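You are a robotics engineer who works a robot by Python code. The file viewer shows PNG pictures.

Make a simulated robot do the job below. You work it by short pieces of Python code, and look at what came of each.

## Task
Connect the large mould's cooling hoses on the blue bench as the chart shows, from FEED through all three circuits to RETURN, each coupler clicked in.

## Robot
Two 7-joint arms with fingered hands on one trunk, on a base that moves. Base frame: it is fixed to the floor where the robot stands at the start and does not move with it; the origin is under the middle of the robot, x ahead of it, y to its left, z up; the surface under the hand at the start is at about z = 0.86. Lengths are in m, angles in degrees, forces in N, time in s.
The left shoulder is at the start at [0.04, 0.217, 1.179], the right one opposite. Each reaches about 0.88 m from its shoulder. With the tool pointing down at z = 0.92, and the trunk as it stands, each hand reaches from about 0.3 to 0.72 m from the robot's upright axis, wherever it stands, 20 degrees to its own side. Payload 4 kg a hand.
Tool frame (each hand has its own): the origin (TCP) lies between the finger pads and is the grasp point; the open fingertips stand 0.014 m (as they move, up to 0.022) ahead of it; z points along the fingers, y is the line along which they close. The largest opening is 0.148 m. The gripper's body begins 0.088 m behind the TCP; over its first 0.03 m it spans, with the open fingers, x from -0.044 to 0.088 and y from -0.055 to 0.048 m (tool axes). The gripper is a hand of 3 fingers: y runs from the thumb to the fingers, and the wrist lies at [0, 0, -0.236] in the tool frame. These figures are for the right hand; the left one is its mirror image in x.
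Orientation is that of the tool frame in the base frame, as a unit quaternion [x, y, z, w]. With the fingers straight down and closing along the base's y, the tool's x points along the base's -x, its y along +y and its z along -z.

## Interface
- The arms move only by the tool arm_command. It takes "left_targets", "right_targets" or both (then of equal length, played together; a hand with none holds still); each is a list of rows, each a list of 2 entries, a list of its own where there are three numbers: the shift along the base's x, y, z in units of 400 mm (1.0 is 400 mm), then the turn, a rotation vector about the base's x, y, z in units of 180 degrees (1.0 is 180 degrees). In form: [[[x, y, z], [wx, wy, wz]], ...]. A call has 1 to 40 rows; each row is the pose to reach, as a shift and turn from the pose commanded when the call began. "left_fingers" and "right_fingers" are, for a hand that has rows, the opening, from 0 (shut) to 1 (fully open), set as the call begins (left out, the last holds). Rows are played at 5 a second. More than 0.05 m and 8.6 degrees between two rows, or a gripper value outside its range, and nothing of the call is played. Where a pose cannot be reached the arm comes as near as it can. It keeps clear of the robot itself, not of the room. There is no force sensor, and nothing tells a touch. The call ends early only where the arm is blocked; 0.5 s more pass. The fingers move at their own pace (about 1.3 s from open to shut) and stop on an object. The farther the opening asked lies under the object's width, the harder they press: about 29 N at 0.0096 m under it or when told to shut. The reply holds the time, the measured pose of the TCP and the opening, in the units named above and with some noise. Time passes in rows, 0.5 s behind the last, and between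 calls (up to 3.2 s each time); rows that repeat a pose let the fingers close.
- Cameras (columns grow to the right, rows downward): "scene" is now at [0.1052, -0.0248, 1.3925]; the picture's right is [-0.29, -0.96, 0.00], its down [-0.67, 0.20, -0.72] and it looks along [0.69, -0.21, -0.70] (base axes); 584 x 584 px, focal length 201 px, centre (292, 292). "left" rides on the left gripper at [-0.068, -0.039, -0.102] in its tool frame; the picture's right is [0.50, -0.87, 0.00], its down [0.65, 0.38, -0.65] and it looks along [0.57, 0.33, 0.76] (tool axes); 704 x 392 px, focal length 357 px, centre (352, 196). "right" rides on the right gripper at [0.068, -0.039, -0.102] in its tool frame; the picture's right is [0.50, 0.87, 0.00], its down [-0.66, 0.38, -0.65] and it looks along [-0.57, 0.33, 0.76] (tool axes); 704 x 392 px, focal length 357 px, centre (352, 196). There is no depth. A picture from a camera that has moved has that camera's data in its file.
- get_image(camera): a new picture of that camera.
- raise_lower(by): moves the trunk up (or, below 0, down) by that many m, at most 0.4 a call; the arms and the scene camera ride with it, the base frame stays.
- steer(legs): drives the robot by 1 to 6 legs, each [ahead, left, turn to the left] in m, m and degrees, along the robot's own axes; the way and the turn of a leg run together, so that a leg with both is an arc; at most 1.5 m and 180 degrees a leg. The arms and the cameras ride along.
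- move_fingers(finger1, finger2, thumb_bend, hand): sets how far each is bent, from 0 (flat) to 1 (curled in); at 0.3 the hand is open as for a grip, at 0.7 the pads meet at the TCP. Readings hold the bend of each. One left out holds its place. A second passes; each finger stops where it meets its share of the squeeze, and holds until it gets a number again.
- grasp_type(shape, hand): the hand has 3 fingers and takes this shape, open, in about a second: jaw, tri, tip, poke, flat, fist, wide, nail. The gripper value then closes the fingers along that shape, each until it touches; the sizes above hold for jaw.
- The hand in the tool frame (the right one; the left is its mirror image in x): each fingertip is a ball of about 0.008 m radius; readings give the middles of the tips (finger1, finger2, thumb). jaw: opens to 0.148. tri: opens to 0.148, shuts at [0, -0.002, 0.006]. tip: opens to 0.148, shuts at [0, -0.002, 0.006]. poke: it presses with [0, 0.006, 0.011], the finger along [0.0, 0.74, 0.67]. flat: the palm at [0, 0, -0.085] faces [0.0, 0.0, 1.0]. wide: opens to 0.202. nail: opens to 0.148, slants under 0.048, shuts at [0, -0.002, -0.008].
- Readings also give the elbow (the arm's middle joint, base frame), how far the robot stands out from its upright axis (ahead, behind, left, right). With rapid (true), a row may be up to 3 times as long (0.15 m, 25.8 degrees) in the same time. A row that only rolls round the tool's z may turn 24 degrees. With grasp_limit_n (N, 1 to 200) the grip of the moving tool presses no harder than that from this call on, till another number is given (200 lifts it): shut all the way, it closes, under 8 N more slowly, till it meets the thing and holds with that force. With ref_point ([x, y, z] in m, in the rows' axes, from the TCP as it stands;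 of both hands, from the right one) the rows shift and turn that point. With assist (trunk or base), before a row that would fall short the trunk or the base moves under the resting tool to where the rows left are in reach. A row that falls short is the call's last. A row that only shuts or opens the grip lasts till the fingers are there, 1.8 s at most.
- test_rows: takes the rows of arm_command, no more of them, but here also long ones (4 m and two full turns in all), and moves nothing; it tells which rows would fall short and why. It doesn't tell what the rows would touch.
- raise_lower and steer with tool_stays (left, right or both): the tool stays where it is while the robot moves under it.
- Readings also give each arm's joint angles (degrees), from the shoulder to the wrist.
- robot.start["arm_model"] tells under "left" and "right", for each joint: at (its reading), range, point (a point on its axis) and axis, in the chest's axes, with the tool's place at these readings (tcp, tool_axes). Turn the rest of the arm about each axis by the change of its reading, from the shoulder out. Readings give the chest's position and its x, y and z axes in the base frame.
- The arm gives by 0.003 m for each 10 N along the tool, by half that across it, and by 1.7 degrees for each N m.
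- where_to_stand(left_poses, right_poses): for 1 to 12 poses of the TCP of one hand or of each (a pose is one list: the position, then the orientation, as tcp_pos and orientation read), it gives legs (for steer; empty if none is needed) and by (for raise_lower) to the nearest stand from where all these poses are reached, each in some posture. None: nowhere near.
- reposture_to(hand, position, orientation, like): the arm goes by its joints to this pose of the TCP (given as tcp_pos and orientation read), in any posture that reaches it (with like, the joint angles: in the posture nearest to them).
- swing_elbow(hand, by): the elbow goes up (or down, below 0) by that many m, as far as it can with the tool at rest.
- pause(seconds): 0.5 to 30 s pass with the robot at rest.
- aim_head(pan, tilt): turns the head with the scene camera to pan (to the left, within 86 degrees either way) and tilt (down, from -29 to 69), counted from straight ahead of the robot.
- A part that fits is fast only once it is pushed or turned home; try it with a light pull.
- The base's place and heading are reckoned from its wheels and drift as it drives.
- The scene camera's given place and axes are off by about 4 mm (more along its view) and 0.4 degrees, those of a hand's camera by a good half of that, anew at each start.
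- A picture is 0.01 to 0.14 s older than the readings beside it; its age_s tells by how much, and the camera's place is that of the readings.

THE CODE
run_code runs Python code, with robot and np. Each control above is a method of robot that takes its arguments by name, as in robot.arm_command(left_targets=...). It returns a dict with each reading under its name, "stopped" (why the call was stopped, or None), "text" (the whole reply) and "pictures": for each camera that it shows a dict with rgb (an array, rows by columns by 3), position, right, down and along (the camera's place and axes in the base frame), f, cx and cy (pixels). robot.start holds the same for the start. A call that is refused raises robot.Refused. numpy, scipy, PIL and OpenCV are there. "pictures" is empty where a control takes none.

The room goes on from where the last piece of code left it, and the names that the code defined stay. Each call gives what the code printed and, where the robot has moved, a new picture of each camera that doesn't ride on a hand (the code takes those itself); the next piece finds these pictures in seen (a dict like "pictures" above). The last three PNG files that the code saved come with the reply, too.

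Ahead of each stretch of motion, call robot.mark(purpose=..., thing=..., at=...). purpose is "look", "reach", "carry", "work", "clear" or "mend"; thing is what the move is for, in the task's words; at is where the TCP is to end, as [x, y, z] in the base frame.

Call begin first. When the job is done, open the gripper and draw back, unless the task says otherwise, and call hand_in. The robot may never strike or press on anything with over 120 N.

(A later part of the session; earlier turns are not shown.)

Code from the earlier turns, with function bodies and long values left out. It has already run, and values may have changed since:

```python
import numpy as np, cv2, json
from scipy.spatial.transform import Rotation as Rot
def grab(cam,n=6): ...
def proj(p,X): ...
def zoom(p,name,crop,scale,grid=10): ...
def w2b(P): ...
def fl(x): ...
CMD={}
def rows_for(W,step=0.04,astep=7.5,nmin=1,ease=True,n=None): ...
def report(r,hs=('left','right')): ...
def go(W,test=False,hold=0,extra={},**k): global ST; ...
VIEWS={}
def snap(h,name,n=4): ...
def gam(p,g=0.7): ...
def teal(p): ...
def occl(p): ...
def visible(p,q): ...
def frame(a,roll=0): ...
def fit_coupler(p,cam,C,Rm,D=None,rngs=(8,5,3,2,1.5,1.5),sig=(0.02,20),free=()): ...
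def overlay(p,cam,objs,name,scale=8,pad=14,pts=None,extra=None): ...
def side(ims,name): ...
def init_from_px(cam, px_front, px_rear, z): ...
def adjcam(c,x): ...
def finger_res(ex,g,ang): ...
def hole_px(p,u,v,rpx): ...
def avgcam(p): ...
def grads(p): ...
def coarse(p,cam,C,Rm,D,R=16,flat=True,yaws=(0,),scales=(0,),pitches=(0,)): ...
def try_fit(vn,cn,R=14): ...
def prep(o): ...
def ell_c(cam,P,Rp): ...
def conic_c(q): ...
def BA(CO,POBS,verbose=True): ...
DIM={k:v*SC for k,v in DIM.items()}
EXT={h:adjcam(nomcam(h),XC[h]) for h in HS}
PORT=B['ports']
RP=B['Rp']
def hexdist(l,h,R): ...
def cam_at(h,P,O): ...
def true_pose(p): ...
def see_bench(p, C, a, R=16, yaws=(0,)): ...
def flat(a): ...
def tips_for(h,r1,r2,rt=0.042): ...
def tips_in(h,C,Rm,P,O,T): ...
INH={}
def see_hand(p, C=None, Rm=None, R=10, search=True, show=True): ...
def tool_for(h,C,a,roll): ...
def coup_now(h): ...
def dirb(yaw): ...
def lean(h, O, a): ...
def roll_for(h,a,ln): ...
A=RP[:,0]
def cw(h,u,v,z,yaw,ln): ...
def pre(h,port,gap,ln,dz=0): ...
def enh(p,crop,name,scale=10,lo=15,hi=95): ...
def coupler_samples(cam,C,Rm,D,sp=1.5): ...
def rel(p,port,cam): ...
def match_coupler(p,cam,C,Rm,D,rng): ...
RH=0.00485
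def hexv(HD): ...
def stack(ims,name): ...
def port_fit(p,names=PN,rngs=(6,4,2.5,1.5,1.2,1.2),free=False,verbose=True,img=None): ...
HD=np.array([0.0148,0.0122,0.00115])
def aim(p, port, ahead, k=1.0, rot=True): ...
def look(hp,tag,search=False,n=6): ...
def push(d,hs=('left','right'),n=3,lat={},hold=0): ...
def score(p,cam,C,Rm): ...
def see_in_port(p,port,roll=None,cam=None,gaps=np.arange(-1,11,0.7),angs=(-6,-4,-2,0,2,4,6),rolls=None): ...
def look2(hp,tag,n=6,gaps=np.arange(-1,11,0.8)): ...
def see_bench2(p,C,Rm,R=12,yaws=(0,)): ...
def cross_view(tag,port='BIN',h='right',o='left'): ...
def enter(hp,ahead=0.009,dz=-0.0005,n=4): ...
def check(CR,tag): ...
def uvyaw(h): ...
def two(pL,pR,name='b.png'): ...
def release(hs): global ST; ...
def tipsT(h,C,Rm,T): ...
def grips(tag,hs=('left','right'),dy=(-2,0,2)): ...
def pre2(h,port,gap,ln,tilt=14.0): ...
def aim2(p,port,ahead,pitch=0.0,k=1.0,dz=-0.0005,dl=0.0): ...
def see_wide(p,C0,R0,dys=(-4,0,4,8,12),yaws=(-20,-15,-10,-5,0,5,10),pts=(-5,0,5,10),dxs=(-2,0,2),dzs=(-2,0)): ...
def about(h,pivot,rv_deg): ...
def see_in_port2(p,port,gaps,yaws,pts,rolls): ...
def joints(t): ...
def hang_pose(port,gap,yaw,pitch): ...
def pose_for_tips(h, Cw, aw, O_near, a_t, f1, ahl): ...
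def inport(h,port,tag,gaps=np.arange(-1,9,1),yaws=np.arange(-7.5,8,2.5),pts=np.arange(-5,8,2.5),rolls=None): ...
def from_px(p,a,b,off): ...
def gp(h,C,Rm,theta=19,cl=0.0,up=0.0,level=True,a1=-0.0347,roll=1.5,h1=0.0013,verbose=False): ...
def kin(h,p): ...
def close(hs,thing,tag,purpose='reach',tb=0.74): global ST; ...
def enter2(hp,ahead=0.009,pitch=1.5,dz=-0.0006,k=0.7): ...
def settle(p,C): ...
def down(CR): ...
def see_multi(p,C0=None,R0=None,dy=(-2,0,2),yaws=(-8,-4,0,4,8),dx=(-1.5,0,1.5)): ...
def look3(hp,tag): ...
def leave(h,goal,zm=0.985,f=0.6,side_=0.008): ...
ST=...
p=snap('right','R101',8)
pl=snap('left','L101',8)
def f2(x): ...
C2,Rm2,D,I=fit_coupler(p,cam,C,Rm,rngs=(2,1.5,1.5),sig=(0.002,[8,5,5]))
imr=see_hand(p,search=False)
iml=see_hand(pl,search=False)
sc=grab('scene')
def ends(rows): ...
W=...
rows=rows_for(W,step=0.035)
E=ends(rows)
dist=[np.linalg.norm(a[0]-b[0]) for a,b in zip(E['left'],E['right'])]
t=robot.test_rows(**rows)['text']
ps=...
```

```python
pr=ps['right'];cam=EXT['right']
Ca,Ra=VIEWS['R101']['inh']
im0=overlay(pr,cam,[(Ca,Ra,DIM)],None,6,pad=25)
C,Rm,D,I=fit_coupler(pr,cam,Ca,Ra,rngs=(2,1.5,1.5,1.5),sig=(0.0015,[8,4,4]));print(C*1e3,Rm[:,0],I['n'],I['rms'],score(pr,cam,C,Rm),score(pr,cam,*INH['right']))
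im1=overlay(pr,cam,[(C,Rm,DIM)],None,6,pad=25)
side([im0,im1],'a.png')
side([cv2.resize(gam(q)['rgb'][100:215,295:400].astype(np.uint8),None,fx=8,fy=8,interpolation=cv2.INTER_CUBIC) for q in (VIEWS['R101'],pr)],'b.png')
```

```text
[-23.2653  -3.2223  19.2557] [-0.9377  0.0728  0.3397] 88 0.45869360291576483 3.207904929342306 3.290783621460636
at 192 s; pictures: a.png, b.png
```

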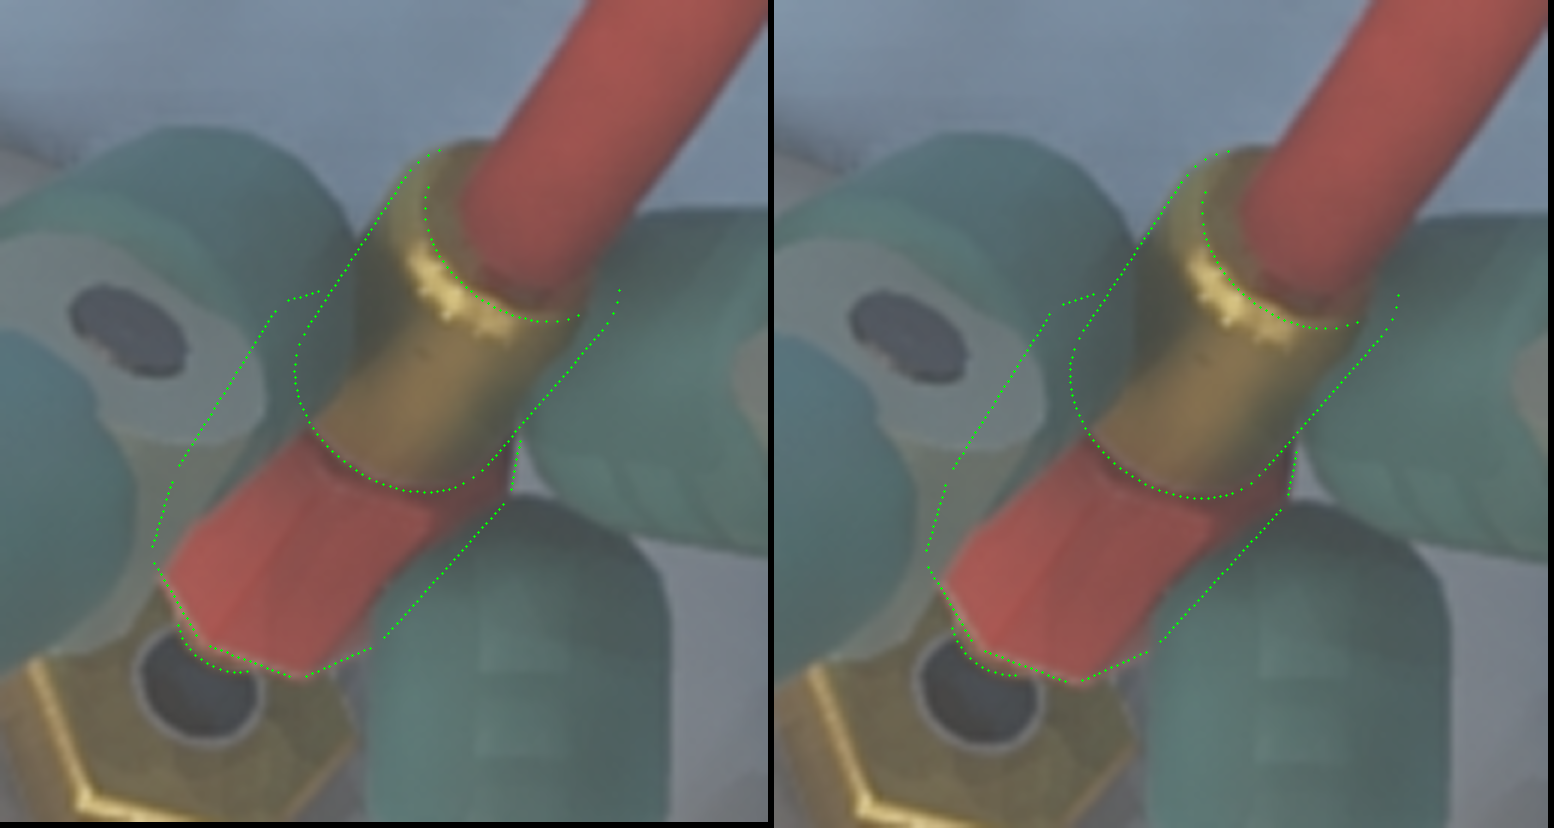

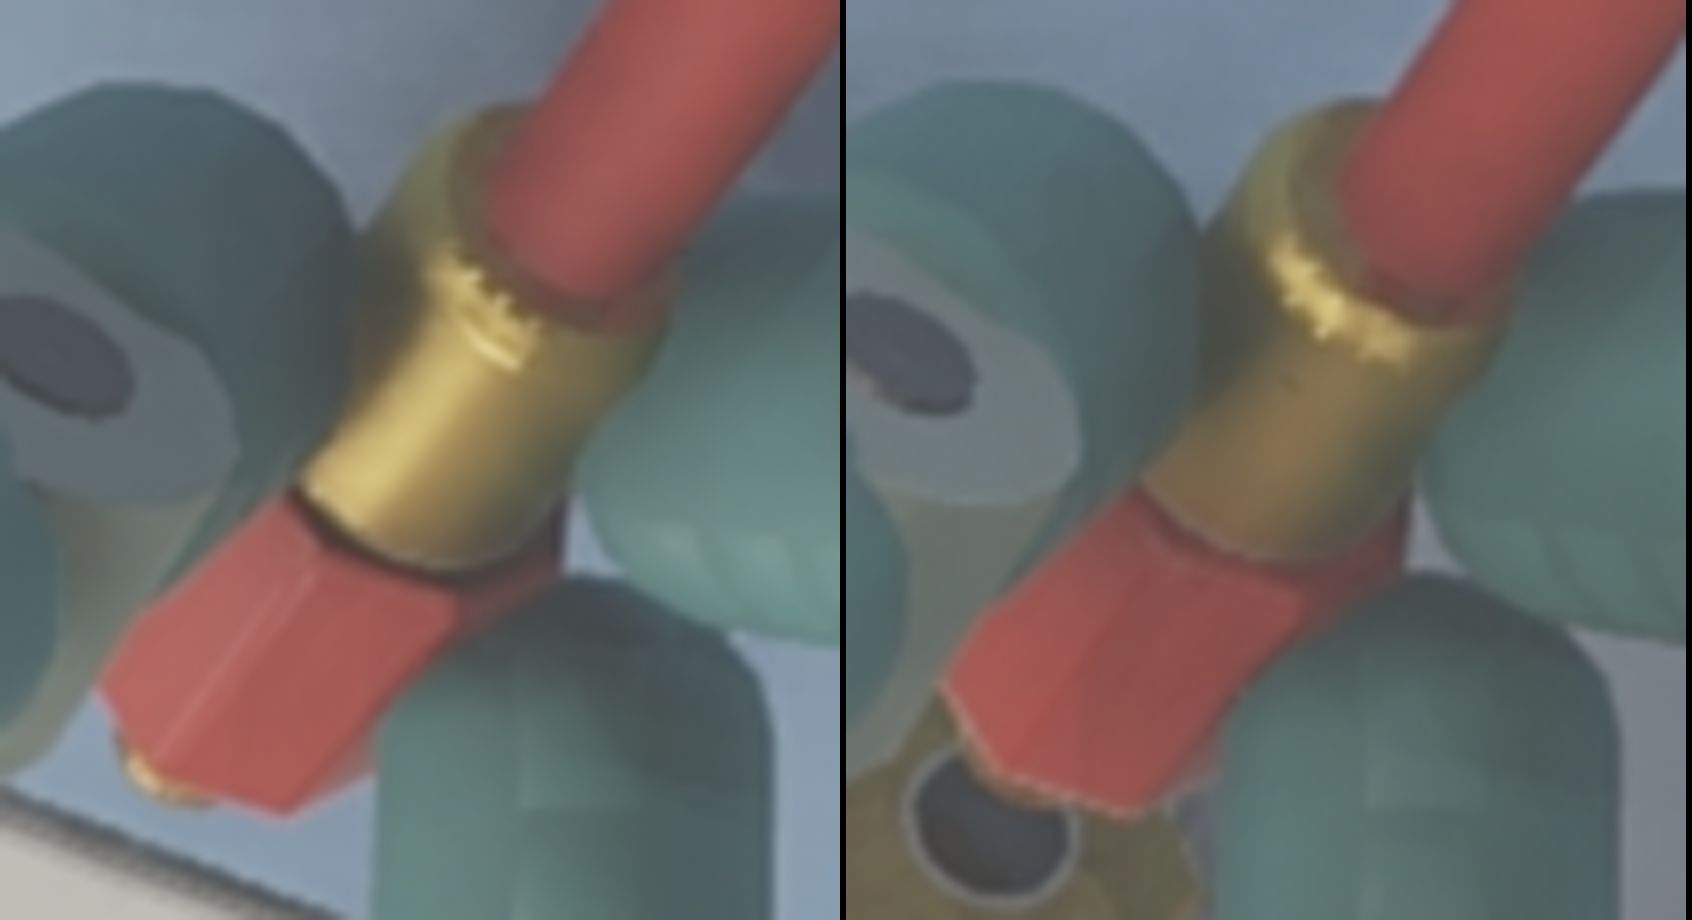

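```python
Cm=0.55*Ca+0.45*C;Rmm=Ra@(Rot.from_matrix(Ra.T@Rm)**0.45).as_matrix()
INH['right']=(Cm,Rmm);pr['inh']=(Cm,Rmm)
pr['d']=rel(pr,'RET',pr['camw'])[2]
hp={'left':'COUT','right':'RET'}
W=enter2(hp,ahead=0.0085,pitch=0.5)
for h in W: print(h,[((w2b(P-CMD[h][0]))*1e3).round(1) for P,O in W[h]],np.degrees(w2b(Rot.from_matrix(W[h][-1][1]@CMD[h][1].T).as_rotvec())).round(2),'tilt',np.degrees(np.arcsin(W[h][-1][1][:,2]@A)).round(1))
robot.mark(purpose='work',thing='red hose couplers into C OUT and RETURN',at=[float(x) for x in W['left'][-1][0]])
go(W,nmin=4,ease=False)
side([inport(h,hp[h],'103',gaps=np.arange(3,12,1)) for h in hp],'a.png');two(ps['left'],ps['right'])
```

```text
right RET nose tip (ahead,left,up) mm [-9.51 -1.44  0.  ] yaw -0.1 pitch -0.1 | tcp-cmd [-0.1 -1.1 -0.3]
left COUT nose tip (ahead,left,up) mm [-8.44  0.36 -0.71] yaw 0.1 pitch 0.4 | tcp-cmd [ 0.9  0.  -0.8]
right RET nose tip (ahead,left,up) mm [-9.51 -1.44  0.  ] yaw -0.1 pitch -0.1 | tcp-cmd [-0.1 -1.1 -0.3]
left [array([ 5.7, -0.2, -0.2]), array([17.2, -0.2, -0.2])] [ 0.   -0.08 -0.13] tilt 19.1
right [array([ 6.4,  1.1, -1.1]), array([17.9,  1.1, -1.1])] [ 0.   -0.56  0.11] tilt 19.9
4 rows
left uvz [0.6869 0.3564 0.9291] err mm [-8.3  3.   0.1] rot [0.17 0.53 0.49] q [86, 46, -89, 75, 105, -84, -33]
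right uvz [ 0.6898 -0.1725  0.9302] err mm [-8.5 -0.1 -0.2] rot [-0.39  0.47 -0.09] q [84, 32, -86, 79, 99, -90, -10]
t 193.6 stopped None chest z 1.1804
left COUT front [-11.49  -0.31  -0.88] axis at mouth [-0.76 -0.71] yaw -2.2 pitch 0.8 roll 10.6 score 3.33 rms 0.29 87
left COUT front [-11.66  -0.24  -0.77] axis at mouth [-0.67 -0.62] yaw -2.1 pitch 0.7 roll 11.0 score 3.34 rms 0.29 84
left COUT front [-11.98  -0.13  -0.68] axis at mouth [-0.57 -0.57] yaw -2.1 pitch 0.5 roll 11.8 score 3.34 rms 0.29 85
   in hand [23.6  0.7 17.7] tips [[-36.1, -11.6, -0.8], [-16.7, -13.2, 6.9], [-26.3, 12.5, 1.8]] tcp-cmd [-7.6  3.  -0.3]
right RET front [-11.17   1.22  -0.8 ] axis at mouth [ 1.07 -0.28] yaw -0.8 pitch 2.7 roll 3.9 score 3.12 rms 0.3 71
right RET front [-11.95  -0.44  -0.49] axis at mouth [ 0.34 -0.21] yaw 3.7 pitch 1.4 roll 5.1 score 3.15 rms 0.36 59
right RET front [-11.3    1.38  -1.07] axis at mouth [ 1.48 -1.16] yaw 0.5 pitch -0.5 roll 1.5 score 3.37 rms 0.26 86
   in hand [-22.7  -1.3  19.5] tips [[-33.3, -12.1, 1.7], [-15.1, -13.8, 8.8], [-25.6, 12.9, 1.0]] tcp-cmd [-7.8 -1.  -0.3]
at 194 s; pictures: scene, a.png, b.png
```

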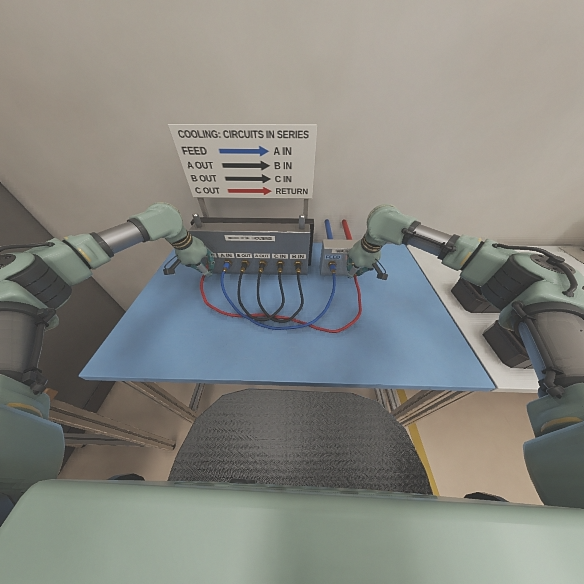

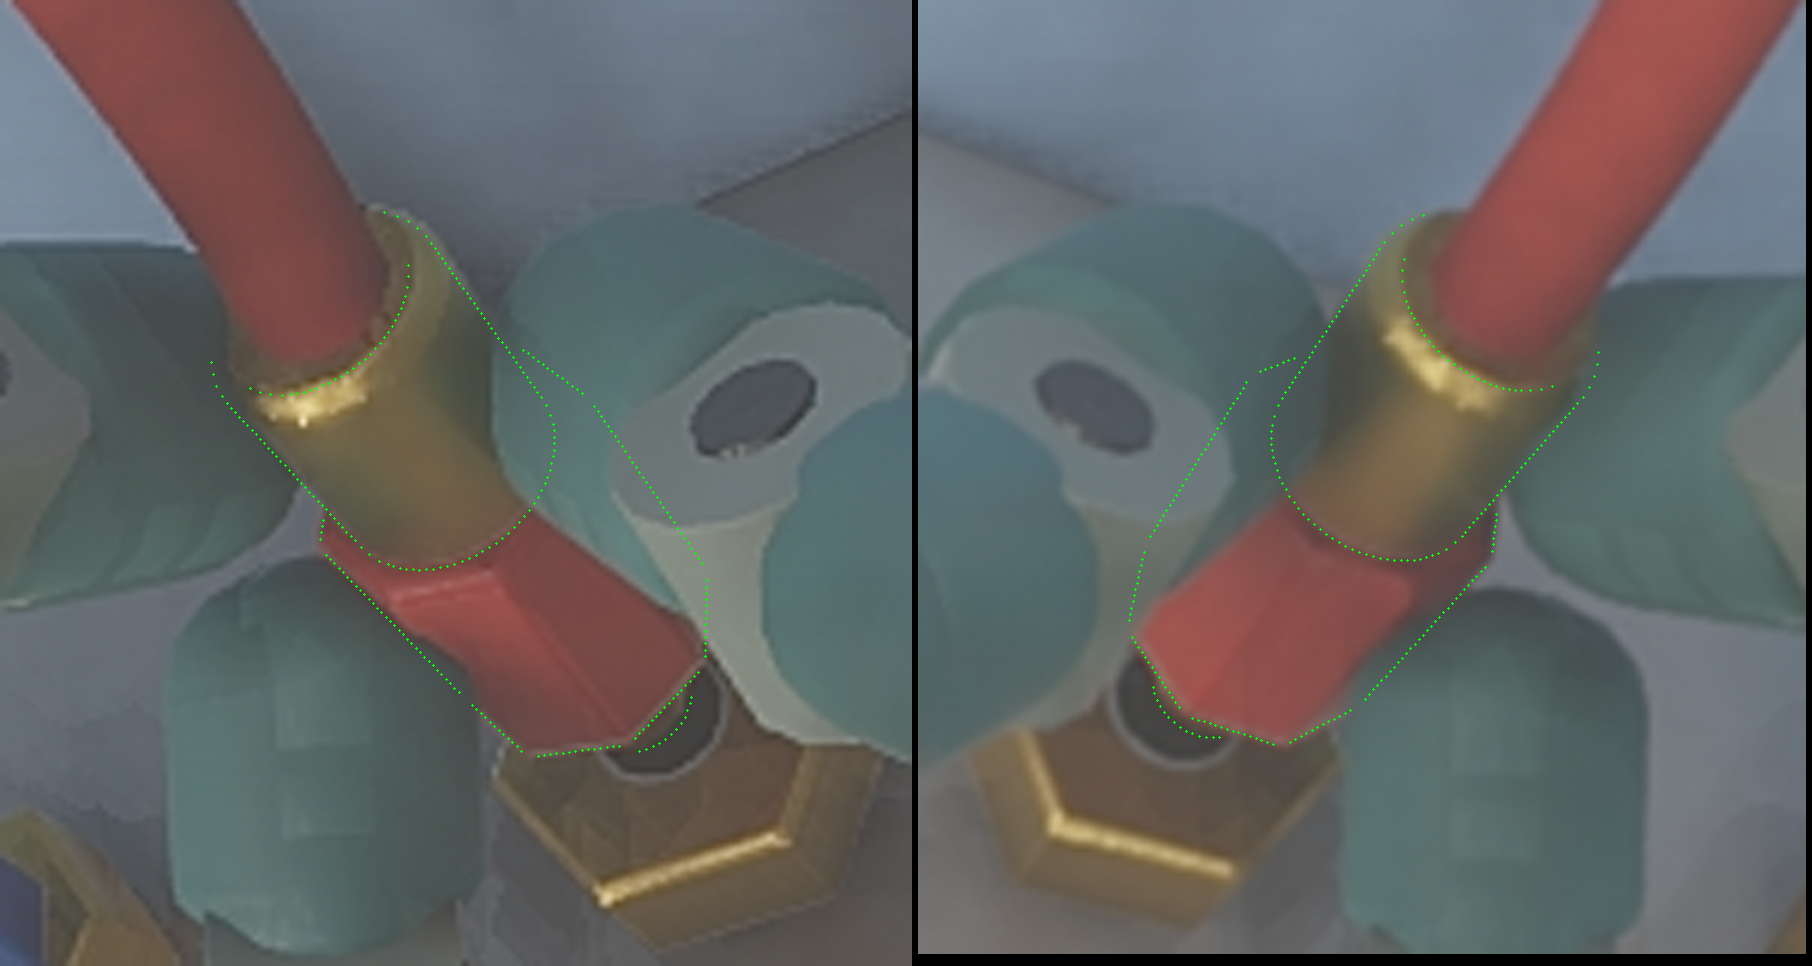

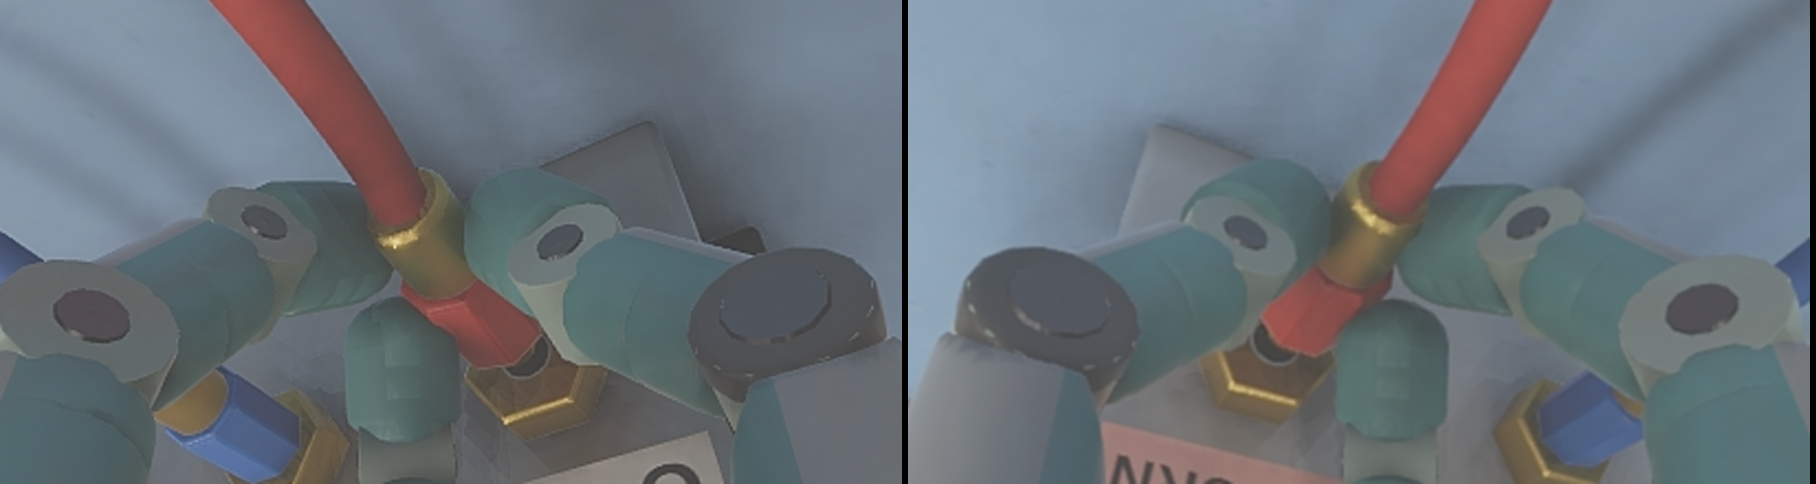

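```python
for k,v in VIEWS.items():
    if isinstance(v,dict) and 'd' in v: 
        print(k,np.round(v['d'],2) if not isinstance(v['d'],dict) else v['d'],w2b(v['cmd'][0]).round(4))
print([ (k,w2b(v['cmd'][0]).round(4).tolist()) for k,v in list(VIEWS.items())[-34:] if 'cmd' in v])
```

```text
L16 [-4.08 -0.9   0.73] [0.6872 0.1529 0.9356]
R16 [-4.64 -0.35 -0.22] [0.688  0.0275 0.9326]
L17 [ 2.24 -0.21  0.65] [0.6963 0.1538 0.9349]
R17 [ 2.13 -0.75  1.19] [0.6974 0.0277 0.9328]
L18 [ 5.63 -0.04  0.73] [0.7023 0.1539 0.9349]
R18 [ 6.59 -0.19  0.59] [0.7034 0.0277 0.9328]
L19 [ 4.79  0.55 -0.06] [0.7103 0.1539 0.9349]
R19 [ 6.46 -0.89 -0.14] [0.7114 0.0278 0.9328]
R27 [-10.72  -0.98  -1.73] [0.6705 0.0265 0.9291]
L37 [-8.59  1.01 -1.  ] [0.6739 0.1553 0.9287]
R56 [-12.6    2.     4.65] [0.6744 0.098  0.9301]
R57 [-2.59  0.28 -2.02] [0.6844 0.0969 0.9277]
L82 [-9.09 -0.79 -0.95] [0.6773 0.2213 0.9304]
L90 [-6.81  1.22 -1.09] [0.6764 0.2865 0.9315]
R90 [-7.5   0.42 -1.04] [ 0.6805 -0.1004  0.929 ]
L102 [-8.44  0.36 -0.71] [0.678  0.3537 0.9292]
R102 [-9.51 -1.44  0.  ] [ 0.6804 -0.1734  0.9315]
[('L84', [0.7059, 0.222, 0.9317]), ('L85', [0.6949, 0.2219, 0.9317]), ('L86', [0.4965, 0.2471, 0.9009]), ('R86', [0.5133, -0.4092, 0.9053]), ('L87', [0.4946, 0.2494, 0.8786]), ('R87', [0.508, -0.4037, 0.8786]), ('L88', [0.4946, 0.2494, 0.8786]), ('R88', [0.508, -0.4037, 0.8786]), ('L89', [0.4996, 0.2464, 0.8986]), ('R89', [0.512, -0.3937, 0.8986]), ('L90', [0.6764, 0.2865, 0.9315]), ('R90', [0.6805, -0.1004, 0.929]), ('L91', [0.6923, 0.2861, 0.9315]), ('R91', [0.6969, -0.101, 0.9294]), ('R92', [0.7074, -0.101, 0.9301]), ('R93', [0.6969, -0.101, 0.9301]), ('L94', [0.7043, 0.2861, 0.9322]), ('L95', [0.6938, 0.2861, 0.9322]), ('R95', [0.6969, -0.101, 0.9301]), ('L96', [0.6234, 0.4306, 0.9009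]), ('R96', [0.6278, -0.3969, 0.9009]), ('L97', [0.62, 0.4296, 0.8789]), ('R97', [0.6251, -0.3968, 0.8788]), ('L98', [0.62, 0.4296, 0.8778]), ('L99', [0.62, 0.4296, 0.8778]), ('R99', [0.6251, -0.3968, 0.8788]), ('L100', [0.62, 0.4336, 0.8978]), ('R100', [0.6251, -0.3808, 0.8988]), ('R101', [0.6251, -0.3808, 0.8988]), ('L101', [0.62, 0.4336, 0.8978]), ('L102', [0.678, 0.3537, 0.9292]), ('R102', [0.6804, -0.1734, 0.9315]), ('L103', [0.6952, 0.3535, 0.929]), ('R103', [0.6983, -0.1723, 0.9304])]
at 194 s; pictures: none, as the robot has not moved
```

```python
def mouth(k,port,sc=12,w=24):
    q=VIEWS[k];cam=q['camw'];c=proj(cam,PORT[port]);x0,y0=int(c[0])-w,int(c[1])-w
    im=q['rgb'][y0:y0+2*w,x0:x0+2*w].astype(float);lo,hi=np.percentile(im,0.5),np.percentile(im,99.5)
    im=np.clip((im-lo)/(hi-lo),0,1)**0.65*255
    im=np.ascontiguousarray(cv2.resize(im.astype(np.uint8),None,fx=sc,fy=sc,interpolation=cv2.INTER_CUBIC));cv2.putText(im,k+' '+port,(5,20),0,0.7,(255,255,0),2);return im
side([mouth('L102','COUT'),mouth('L103','COUT'),mouth('L90','AIN')],'a.png')
side([mouth('R102','RET'),mouth('R103','RET'),mouth('R90','FEED')],'b.png')
side([mouth('L91','AIN'),mouth('R91','FEED'),mouth('R17','BIN')],'c.png')
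for k,port in (('L38','AOUT'),('R28','BIN'),('L83','BOUT'),('L91','AIN'),('R91','FEED'),('R92','FEED'),('L94','AIN'),('L103','COUT'),('R103','RET')):
    q=VIEWS.get(k)
    if q is not None and 'cw' in q:
        C,Rm=q['cw'];d=RP.T@(C-PORT[port])*1e3;ar=RP.T@Rm[:,0];m=d-ar*d[0]/ar[0];print(k,port,d.round(2),m[1:].round(2),np.degrees(ar[1:]).round(1))
print(RH,HD)
```

```text
L83 BOUT [-4.86 -0.08 -0.43] [-0.16 -0.11] [-0.8  3.7]
L91 AIN [-4.6  -0.   -0.57] [ 0.15 -0.15] [1.9 5.2]
R91 FEED [-4.47 -0.07 -0.17] [-0.04  0.03] [0.3 2.5]
R92 FEED [ 1.62 -0.06  0.01] [-0.09 -0.02] [1.  1.3]
L94 AIN [1.51 0.2  0.41] [0.15 0.31] [1.7 3.9]
L103 COUT [-11.98  -0.13  -0.68] [-0.57 -0.57] [-2.1  0.5]
R103 RET [-11.3    1.38  -1.07] [ 1.48 -1.16] [ 0.5 -0.5]
0.00485 [0.0148 0.0122 0.0011]
at 194 s; pictures: a.png, b.png, c.png
```

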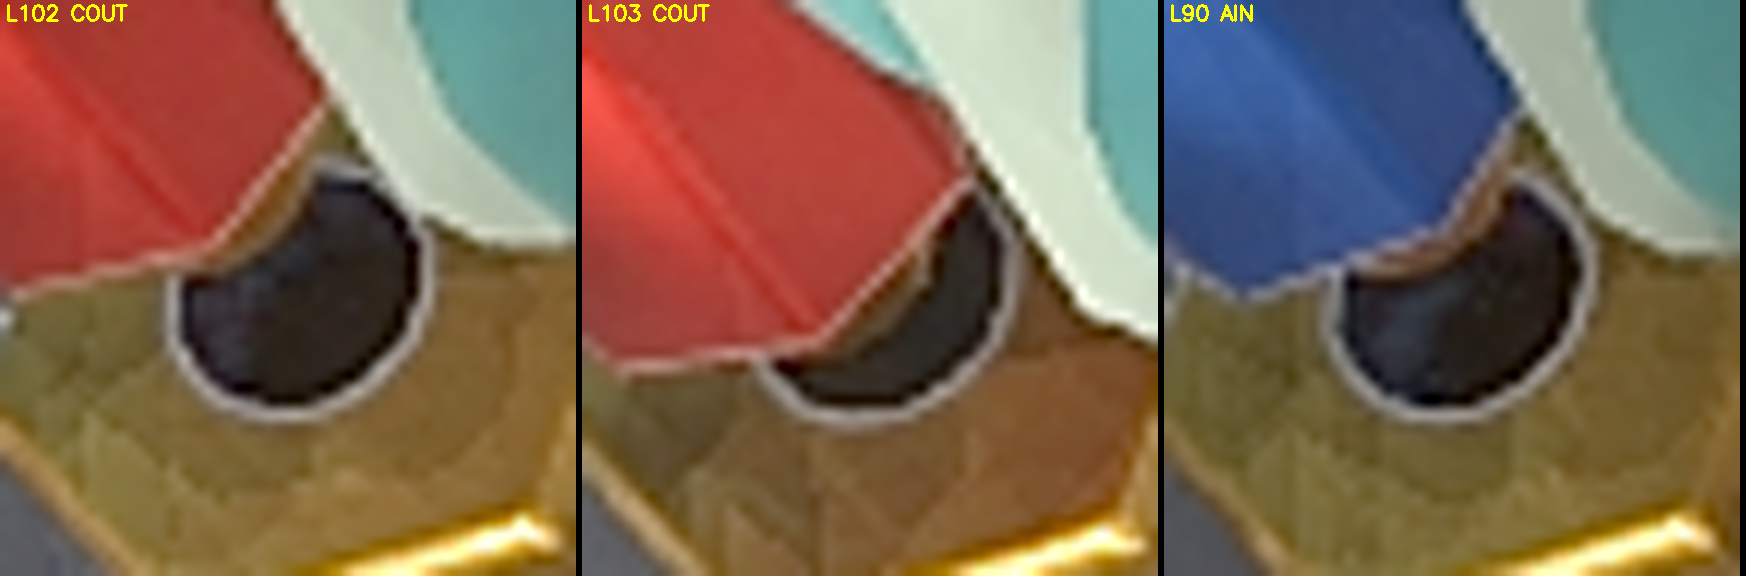

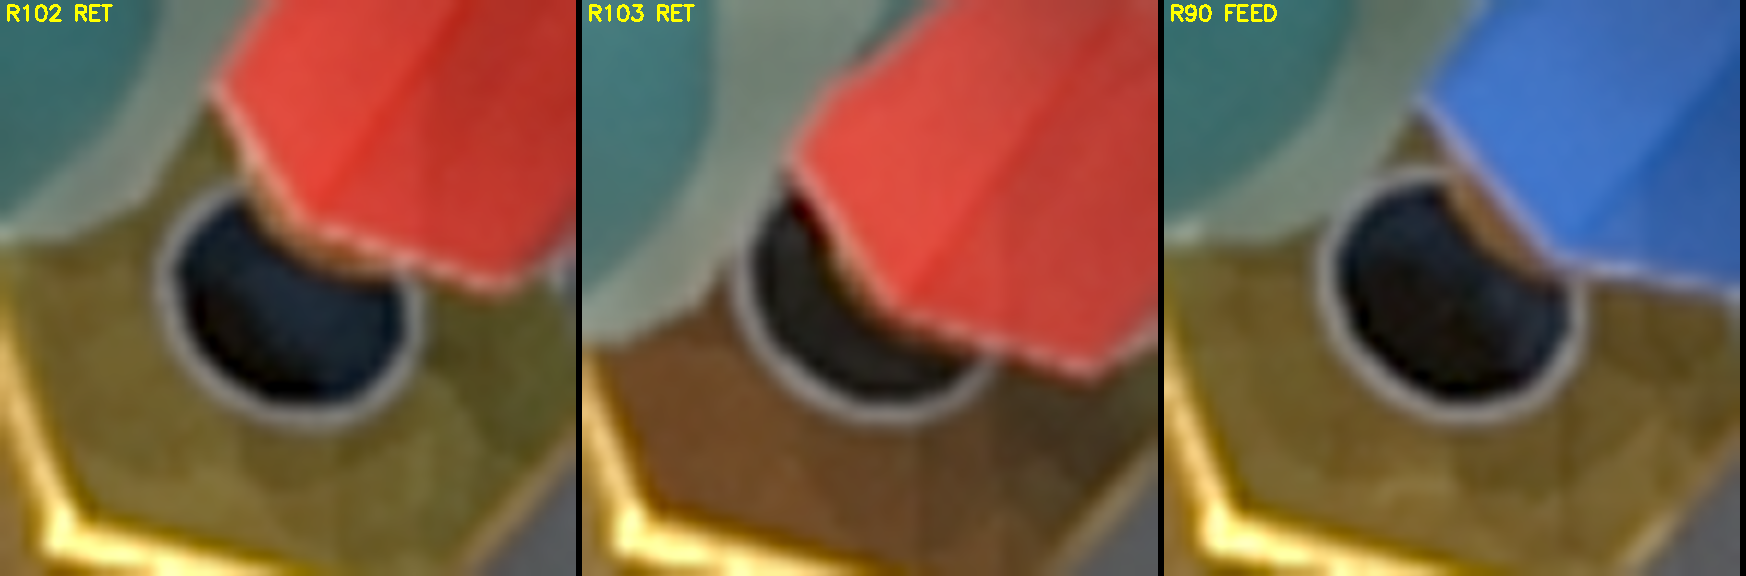

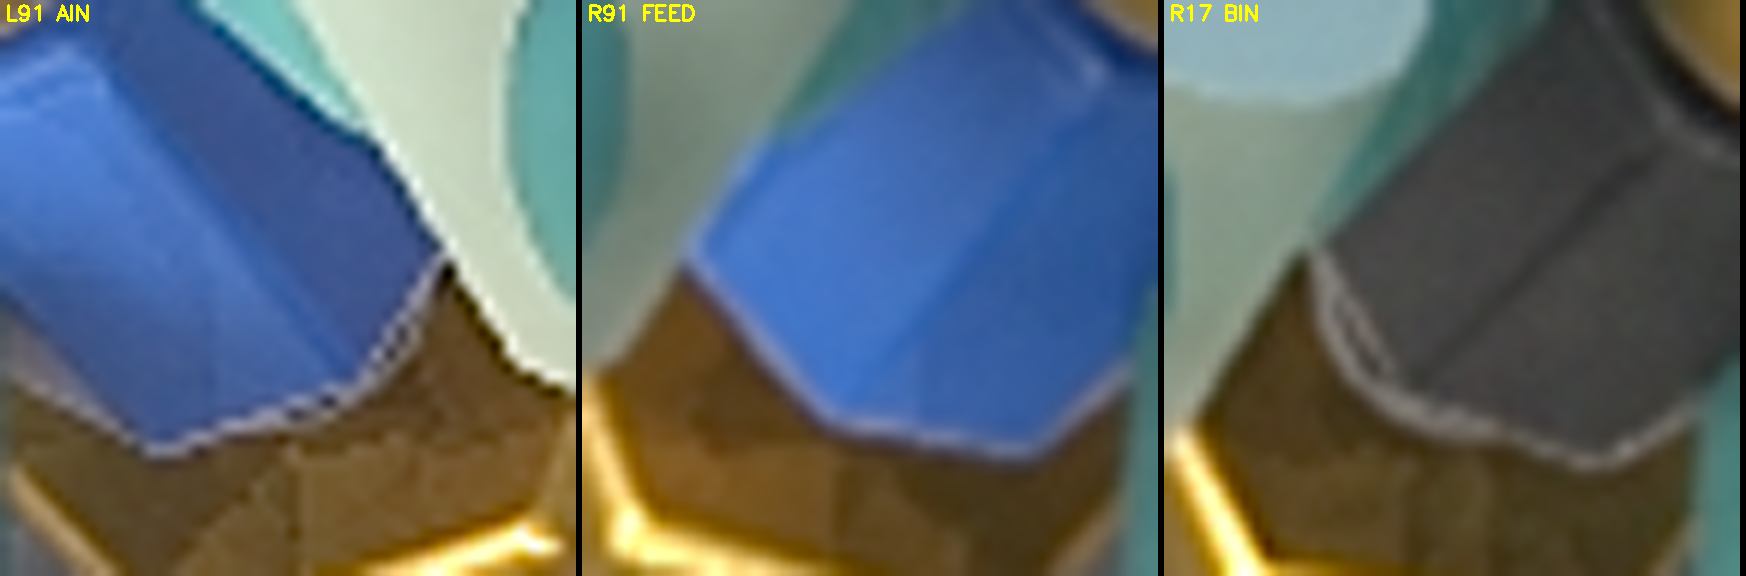

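```python
INH['left']=VIEWS['L102']['inh'];INH['right']=VIEWS['R102']['inh']
robot.mark(purpose='mend',thing='red hose couplers: ease off the port rims',at=[float(x) for x in CMD['left'][0]-A*0.0105])
push(-0.0105,['left','right'],n=2,lat={'left':(0.4,1.2),'right':(-1.2,1.2)})
def look4(hp,tag):
    ims=[];out={}
    for h,port in hp.items():
        p=snap(h,h[0].upper()+tag,8);cam=EXT[h];c=[]
        C0,R0=INH[h]
        for y in (-1.5,0,1.5,3):
            for yw in (-3,0,3):
                Rm=Rot.from_euler('Z',yw,degrees=True).as_matrix()@R0;C=C0-0.03*R0[:,0]+np.array([0,y,0])*1e-3+0.03*Rm[:,0]
                C,Rm,D,I=fit_coupler(p,cam,C,Rm,rngs=(3,2,1.5,1.5),sig=(0.0015,[8,4,4]));c.append((score(p,cam,C,Rm)-I['rms']+I['n']/100,C,Rm,I))
        c.sort(key=lambda t:-t[0])
        p['inh']=c[0][1:3];port_fit(p)
        for s_,C,Rm,I in c[:4][::-1]:
            p['inh']=(C,Rm);print('  ',round(s_,2),(C*1e3).round(1),I['n'],round(I['rms'],2),end=' ');p['d']=rel(p,port,p['camw'])[2]
        INH[h]=p['inh'];ims.append(overlay(p,cam,[(C,Rm,DIM)],None,6,pad=35));out[h]=p
        print('    tool-frame tips',tipsT(h,*INH[h],ST[h+'_fingertips']))
    side(ims,'a.png');side([mouth(h[0].upper()+tag,port) for h,port in hp.items()],'b.png');return out
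ps=look4(hp,'104')
```

```text
2 rows
left uvz [0.6847 0.3539 0.9302] err mm [-0.   0.1  0. ] rot [0.07 0.14 0.  ] q [87, 48, -89, 79, 104, -83, -31]
right uvz [ 0.6884 -0.1736  0.9318] err mm [ 0.6 -0.   0.2] rot [-0.12  0.02 -0.07] q [85, 34, -86, 83, 98, -90, -8]
t 195.6 stopped None chest z 1.1804
left cam shift [ 0.58  0.11 -0.39 -0.01  0.02  0.11 -0.    0.   -0.02  0.  ] {'COUT': (19, 53, 0.25), 'AIN': (0, 21, 0.23), 'BOUT': (0, 19, 0.21)}
   3.21 [21.4 -3.  15.5] 64 0.4 left COUT nose tip (ahead,left,up) mm [-6.99  1.96  1.77] yaw 0.8 pitch -1.5 | tcp-cmd [-0.4  1.  -0.1]
   3.64 [23.7  0.6 18.7] 87 0.4 left COUT nose tip (ahead,left,up) mm [-3.68 -2.66 -0.15] yaw -4.0 pitch -0.5 | tcp-cmd [-0.4  1.  -0.1]
   3.64 [23.   0.3 18. ] 83 0.35 left COUT nose tip (ahead,left,up) mm [-4.61 -2.35  0.27] yaw -4.1 pitch -0.9 | tcp-cmd [-0.4  1.  -0.1]
   3.67 [23.   0.3 17.9] 83 0.32 left COUT nose tip (ahead,left,up) mm [-4.67 -2.31  0.31] yaw -4.1 pitch -0.9 | tcp-cmd [-0.4  1.  -0.1]
    tool-frame tips [[-33.6, -13.0, -0.7], [-16.1, -13.2, 5.5], [-26.2, 11.3, 1.2]]
right cam shift [ 0.04  0.13 -0.24  0.    0.01 -0.05 -0.   -0.   -0.    0.  ] {'FEED': (0, 2, 0.34), 'RET': (0, 5, 0.26)}
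   1.26 [-23.4   0.   19.4] 11 0.28 right RET nose tip (ahead,left,up) mm [-2.    2.73  1.75] yaw 3.5 pitch 2.7 | tcp-cmd [ 0.1 -0.3  0.1]
   1.26 [-23.8  -0.2  19.1] 16 0.44 right RET nose tip (ahead,left,up) mm [-1.7   1.05  1.96] yaw -3.6 pitch 1.8 | tcp-cmd [ 0.1 -0.3  0.1]
   1.31 [-24.4   1.   17.3] 17 0.46 right RET nose tip (ahead,left,up) mm [-1.84  3.7   5.12] yaw 4.7 pitch 7.9 | tcp-cmd [ 0.1 -0.3  0.1]
   1.37 [-23.6   0.5  19.6] 13 0.25 right RET nose tip (ahead,left,up) mm [-1.71  2.5   1.34] yaw 0.0 pitch 1.4 | tcp-cmd [ 0.1 -0.3  0.1]
    tool-frame tips [[-37.1, -8.2, 1.2], [-13.6, -4.6, 9.5], [-27.2, -5.5, 9.9]]
at 196 s; pictures: scene, a.png, b.png
```

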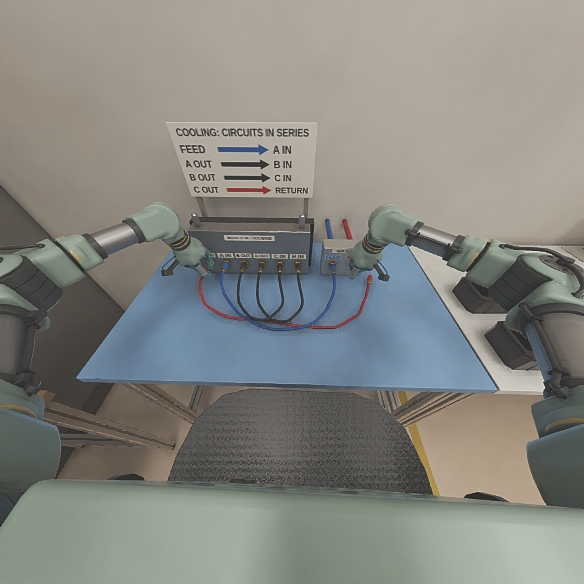

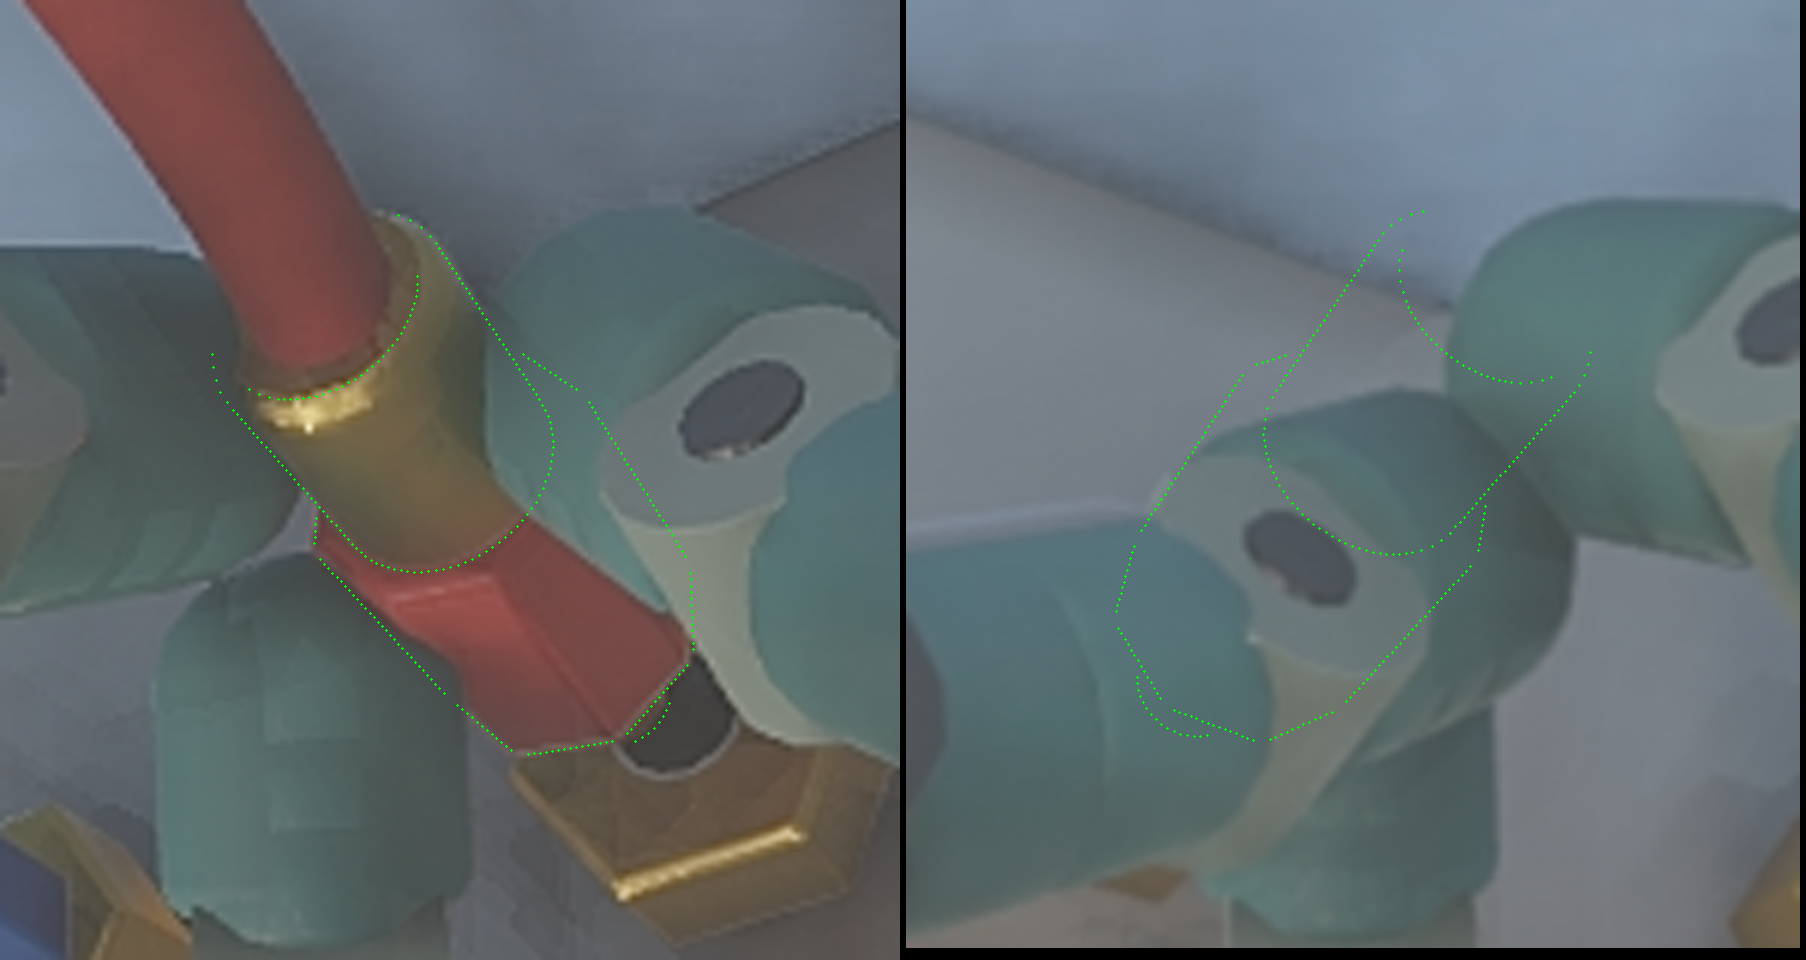

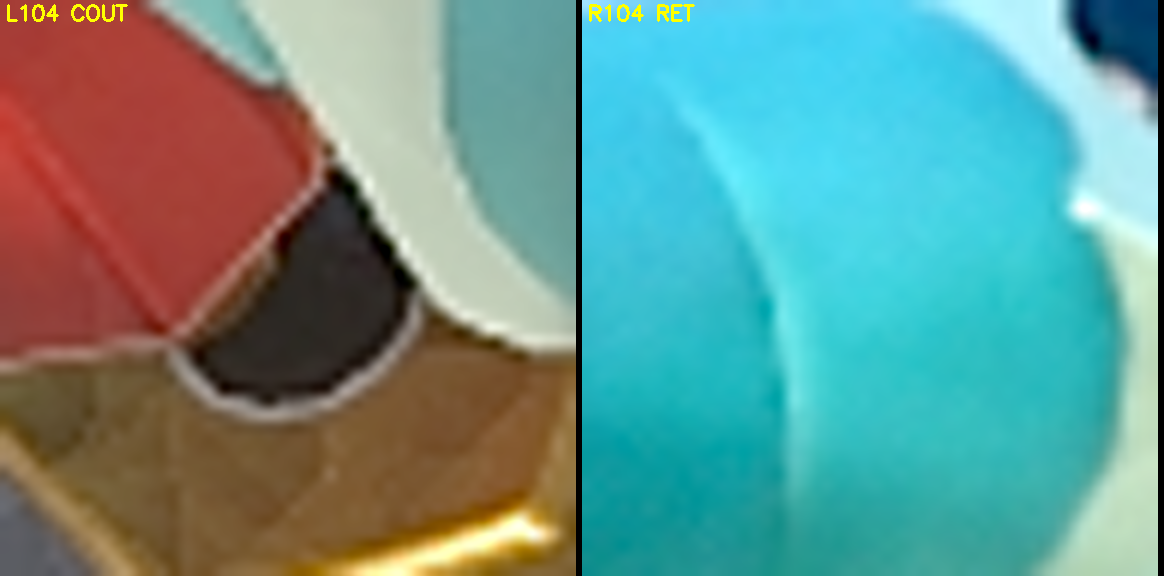

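```python
P,O=aim2(ps['left'],'COUT',0.003,pitch=0.5,k=0.7,dz=0.0003,dl=0.0003)
W={'left':[(P-A*0.0055,O),(P,O)]}
for h in W: print(h,[((w2b(P-CMD[h][0]))*1e3).round(1) for P,O in W[h]],np.degrees(w2b(Rot.from_matrix(W[h][-1][1]@CMD[h][1].T).as_rotvec())).round(2),'tilt',np.degrees(np.arcsin(W[h][-1][1][:,2]@A)).round(1))
rows=rows_for(W,nmin=5,ease=False)
h='left';P0,O0=CMD[h];C,Rm=INH[h];t0=P0+O0@(C+Rm[:,0]*DIM['nose'])
for sh,rv in rows['left_targets']:
    P_=P0+np.array(sh)*0.4;O_=Rot.from_rotvec(np.array(rv)*np.pi).as_matrix()@O0;print((RP.T@(P_+O_@(C+Rm[:,0]*DIM['nose'])-t0)*1e3+ps['left']['d']).round(2))
```

```text
left COUT nose tip (ahead,left,up) mm [-4.67 -2.31  0.31] yaw -4.1 pitch -0.9 | tcp-cmd [-0.4  1.  -0.1]
left [array([ 1.8,  0.1, -1. ]), array([ 7.3,  0.1, -1. ])] [-0.03 -1.44  4.11] tilt 20.7
[-4.47 -1.19  0.29]
[-4.12 -0.3   0.28]
[-3.56  0.3   0.27]
[-2.72  0.58  0.26]
[2.88 0.59 0.26]
at 196 s; pictures: none, as the robot has not moved
```

```python
def rows_from(h,poses):
    P0,O0=CMD[h];return [[fl((P-P0)/0.4),fl(Rot.from_matrix(O@O0.T).as_rotvec()/np.pi)] for P,O in poses]
def play(PW):
    global ST
    r=robot.arm_command(**{h+'_targets':rows_from(h,w) for h,w in PW.items()});ST=r
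    for h,w in PW.items(): CMD[h]=(np.array(w[-1][0]),np.array(w[-1][1]))
    report(r,PW.keys());return r
def lerp(a,b,s): return (a[0]+(b[0]-a[0])*s,(Rot.from_matrix(b[1]@a[1].T)**s).as_matrix()@a[1])
P,O=aim2(ps['left'],'COUT',0.003,pitch=0.0,k=0.7,dz=0.0003,dl=0.0002)
m=(P-A*0.0063,O)
poses=[lerp(CMD['left'],m,0.55),m,(P-A*0.0048,O),(P-A*0.0032,O),(P-A*0.0016,O),(P,O)]
robot.mark(purpose='work',thing='red hose coupler into C OUT',at=[float(x) for x in P])
play({'left':poses})
im=inport('left','COUT','105',gaps=np.arange(6,13,1));side([im,mouth('L105','COUT')],'a.png')
sc=grab('scene');zoom(sc,'b.png',(300,220,420,340),8,grid=10)
```

```text
left COUT nose tip (ahead,left,up) mm [-4.67 -2.31  0.31] yaw -4.1 pitch -0.9 | tcp-cmd [-0.4  1.  -0.1]
left uvz [0.6893 0.3549 0.9297] err mm [-2.8  1.   0.2] rot [0.06 0.23 0.22] q [87, 47, -90, 79, 102, -83, -26]
t 197.1 stopped None chest z 1.1818
left COUT front [-10.46   0.65   1.32] axis at mouth [0.71 1.53] yaw 0.3 pitch 1.1 roll 8.7 score 3.21 rms 0.27 80
left COUT front [-10.48   0.64   1.35] axis at mouth [0.7  1.55] yaw 0.3 pitch 1.1 roll 8.4 score 3.23 rms 0.27 81
left COUT front [-10.37   0.62   1.29] axis at mouth [0.67 1.5 ] yaw 0.3 pitch 1.2 roll 8.8 score 3.26 rms 0.26 81
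   in hand [23.8  0.5 18.4] tips [[-34.7, -12.7, 0.2], [-17.1, -12.9, 6.0], [-27.1, 11.5, 2.0]] tcp-cmd [-3.6  1.2  1.1]
at 197 s; pictures: scene, a.png, b.png
```

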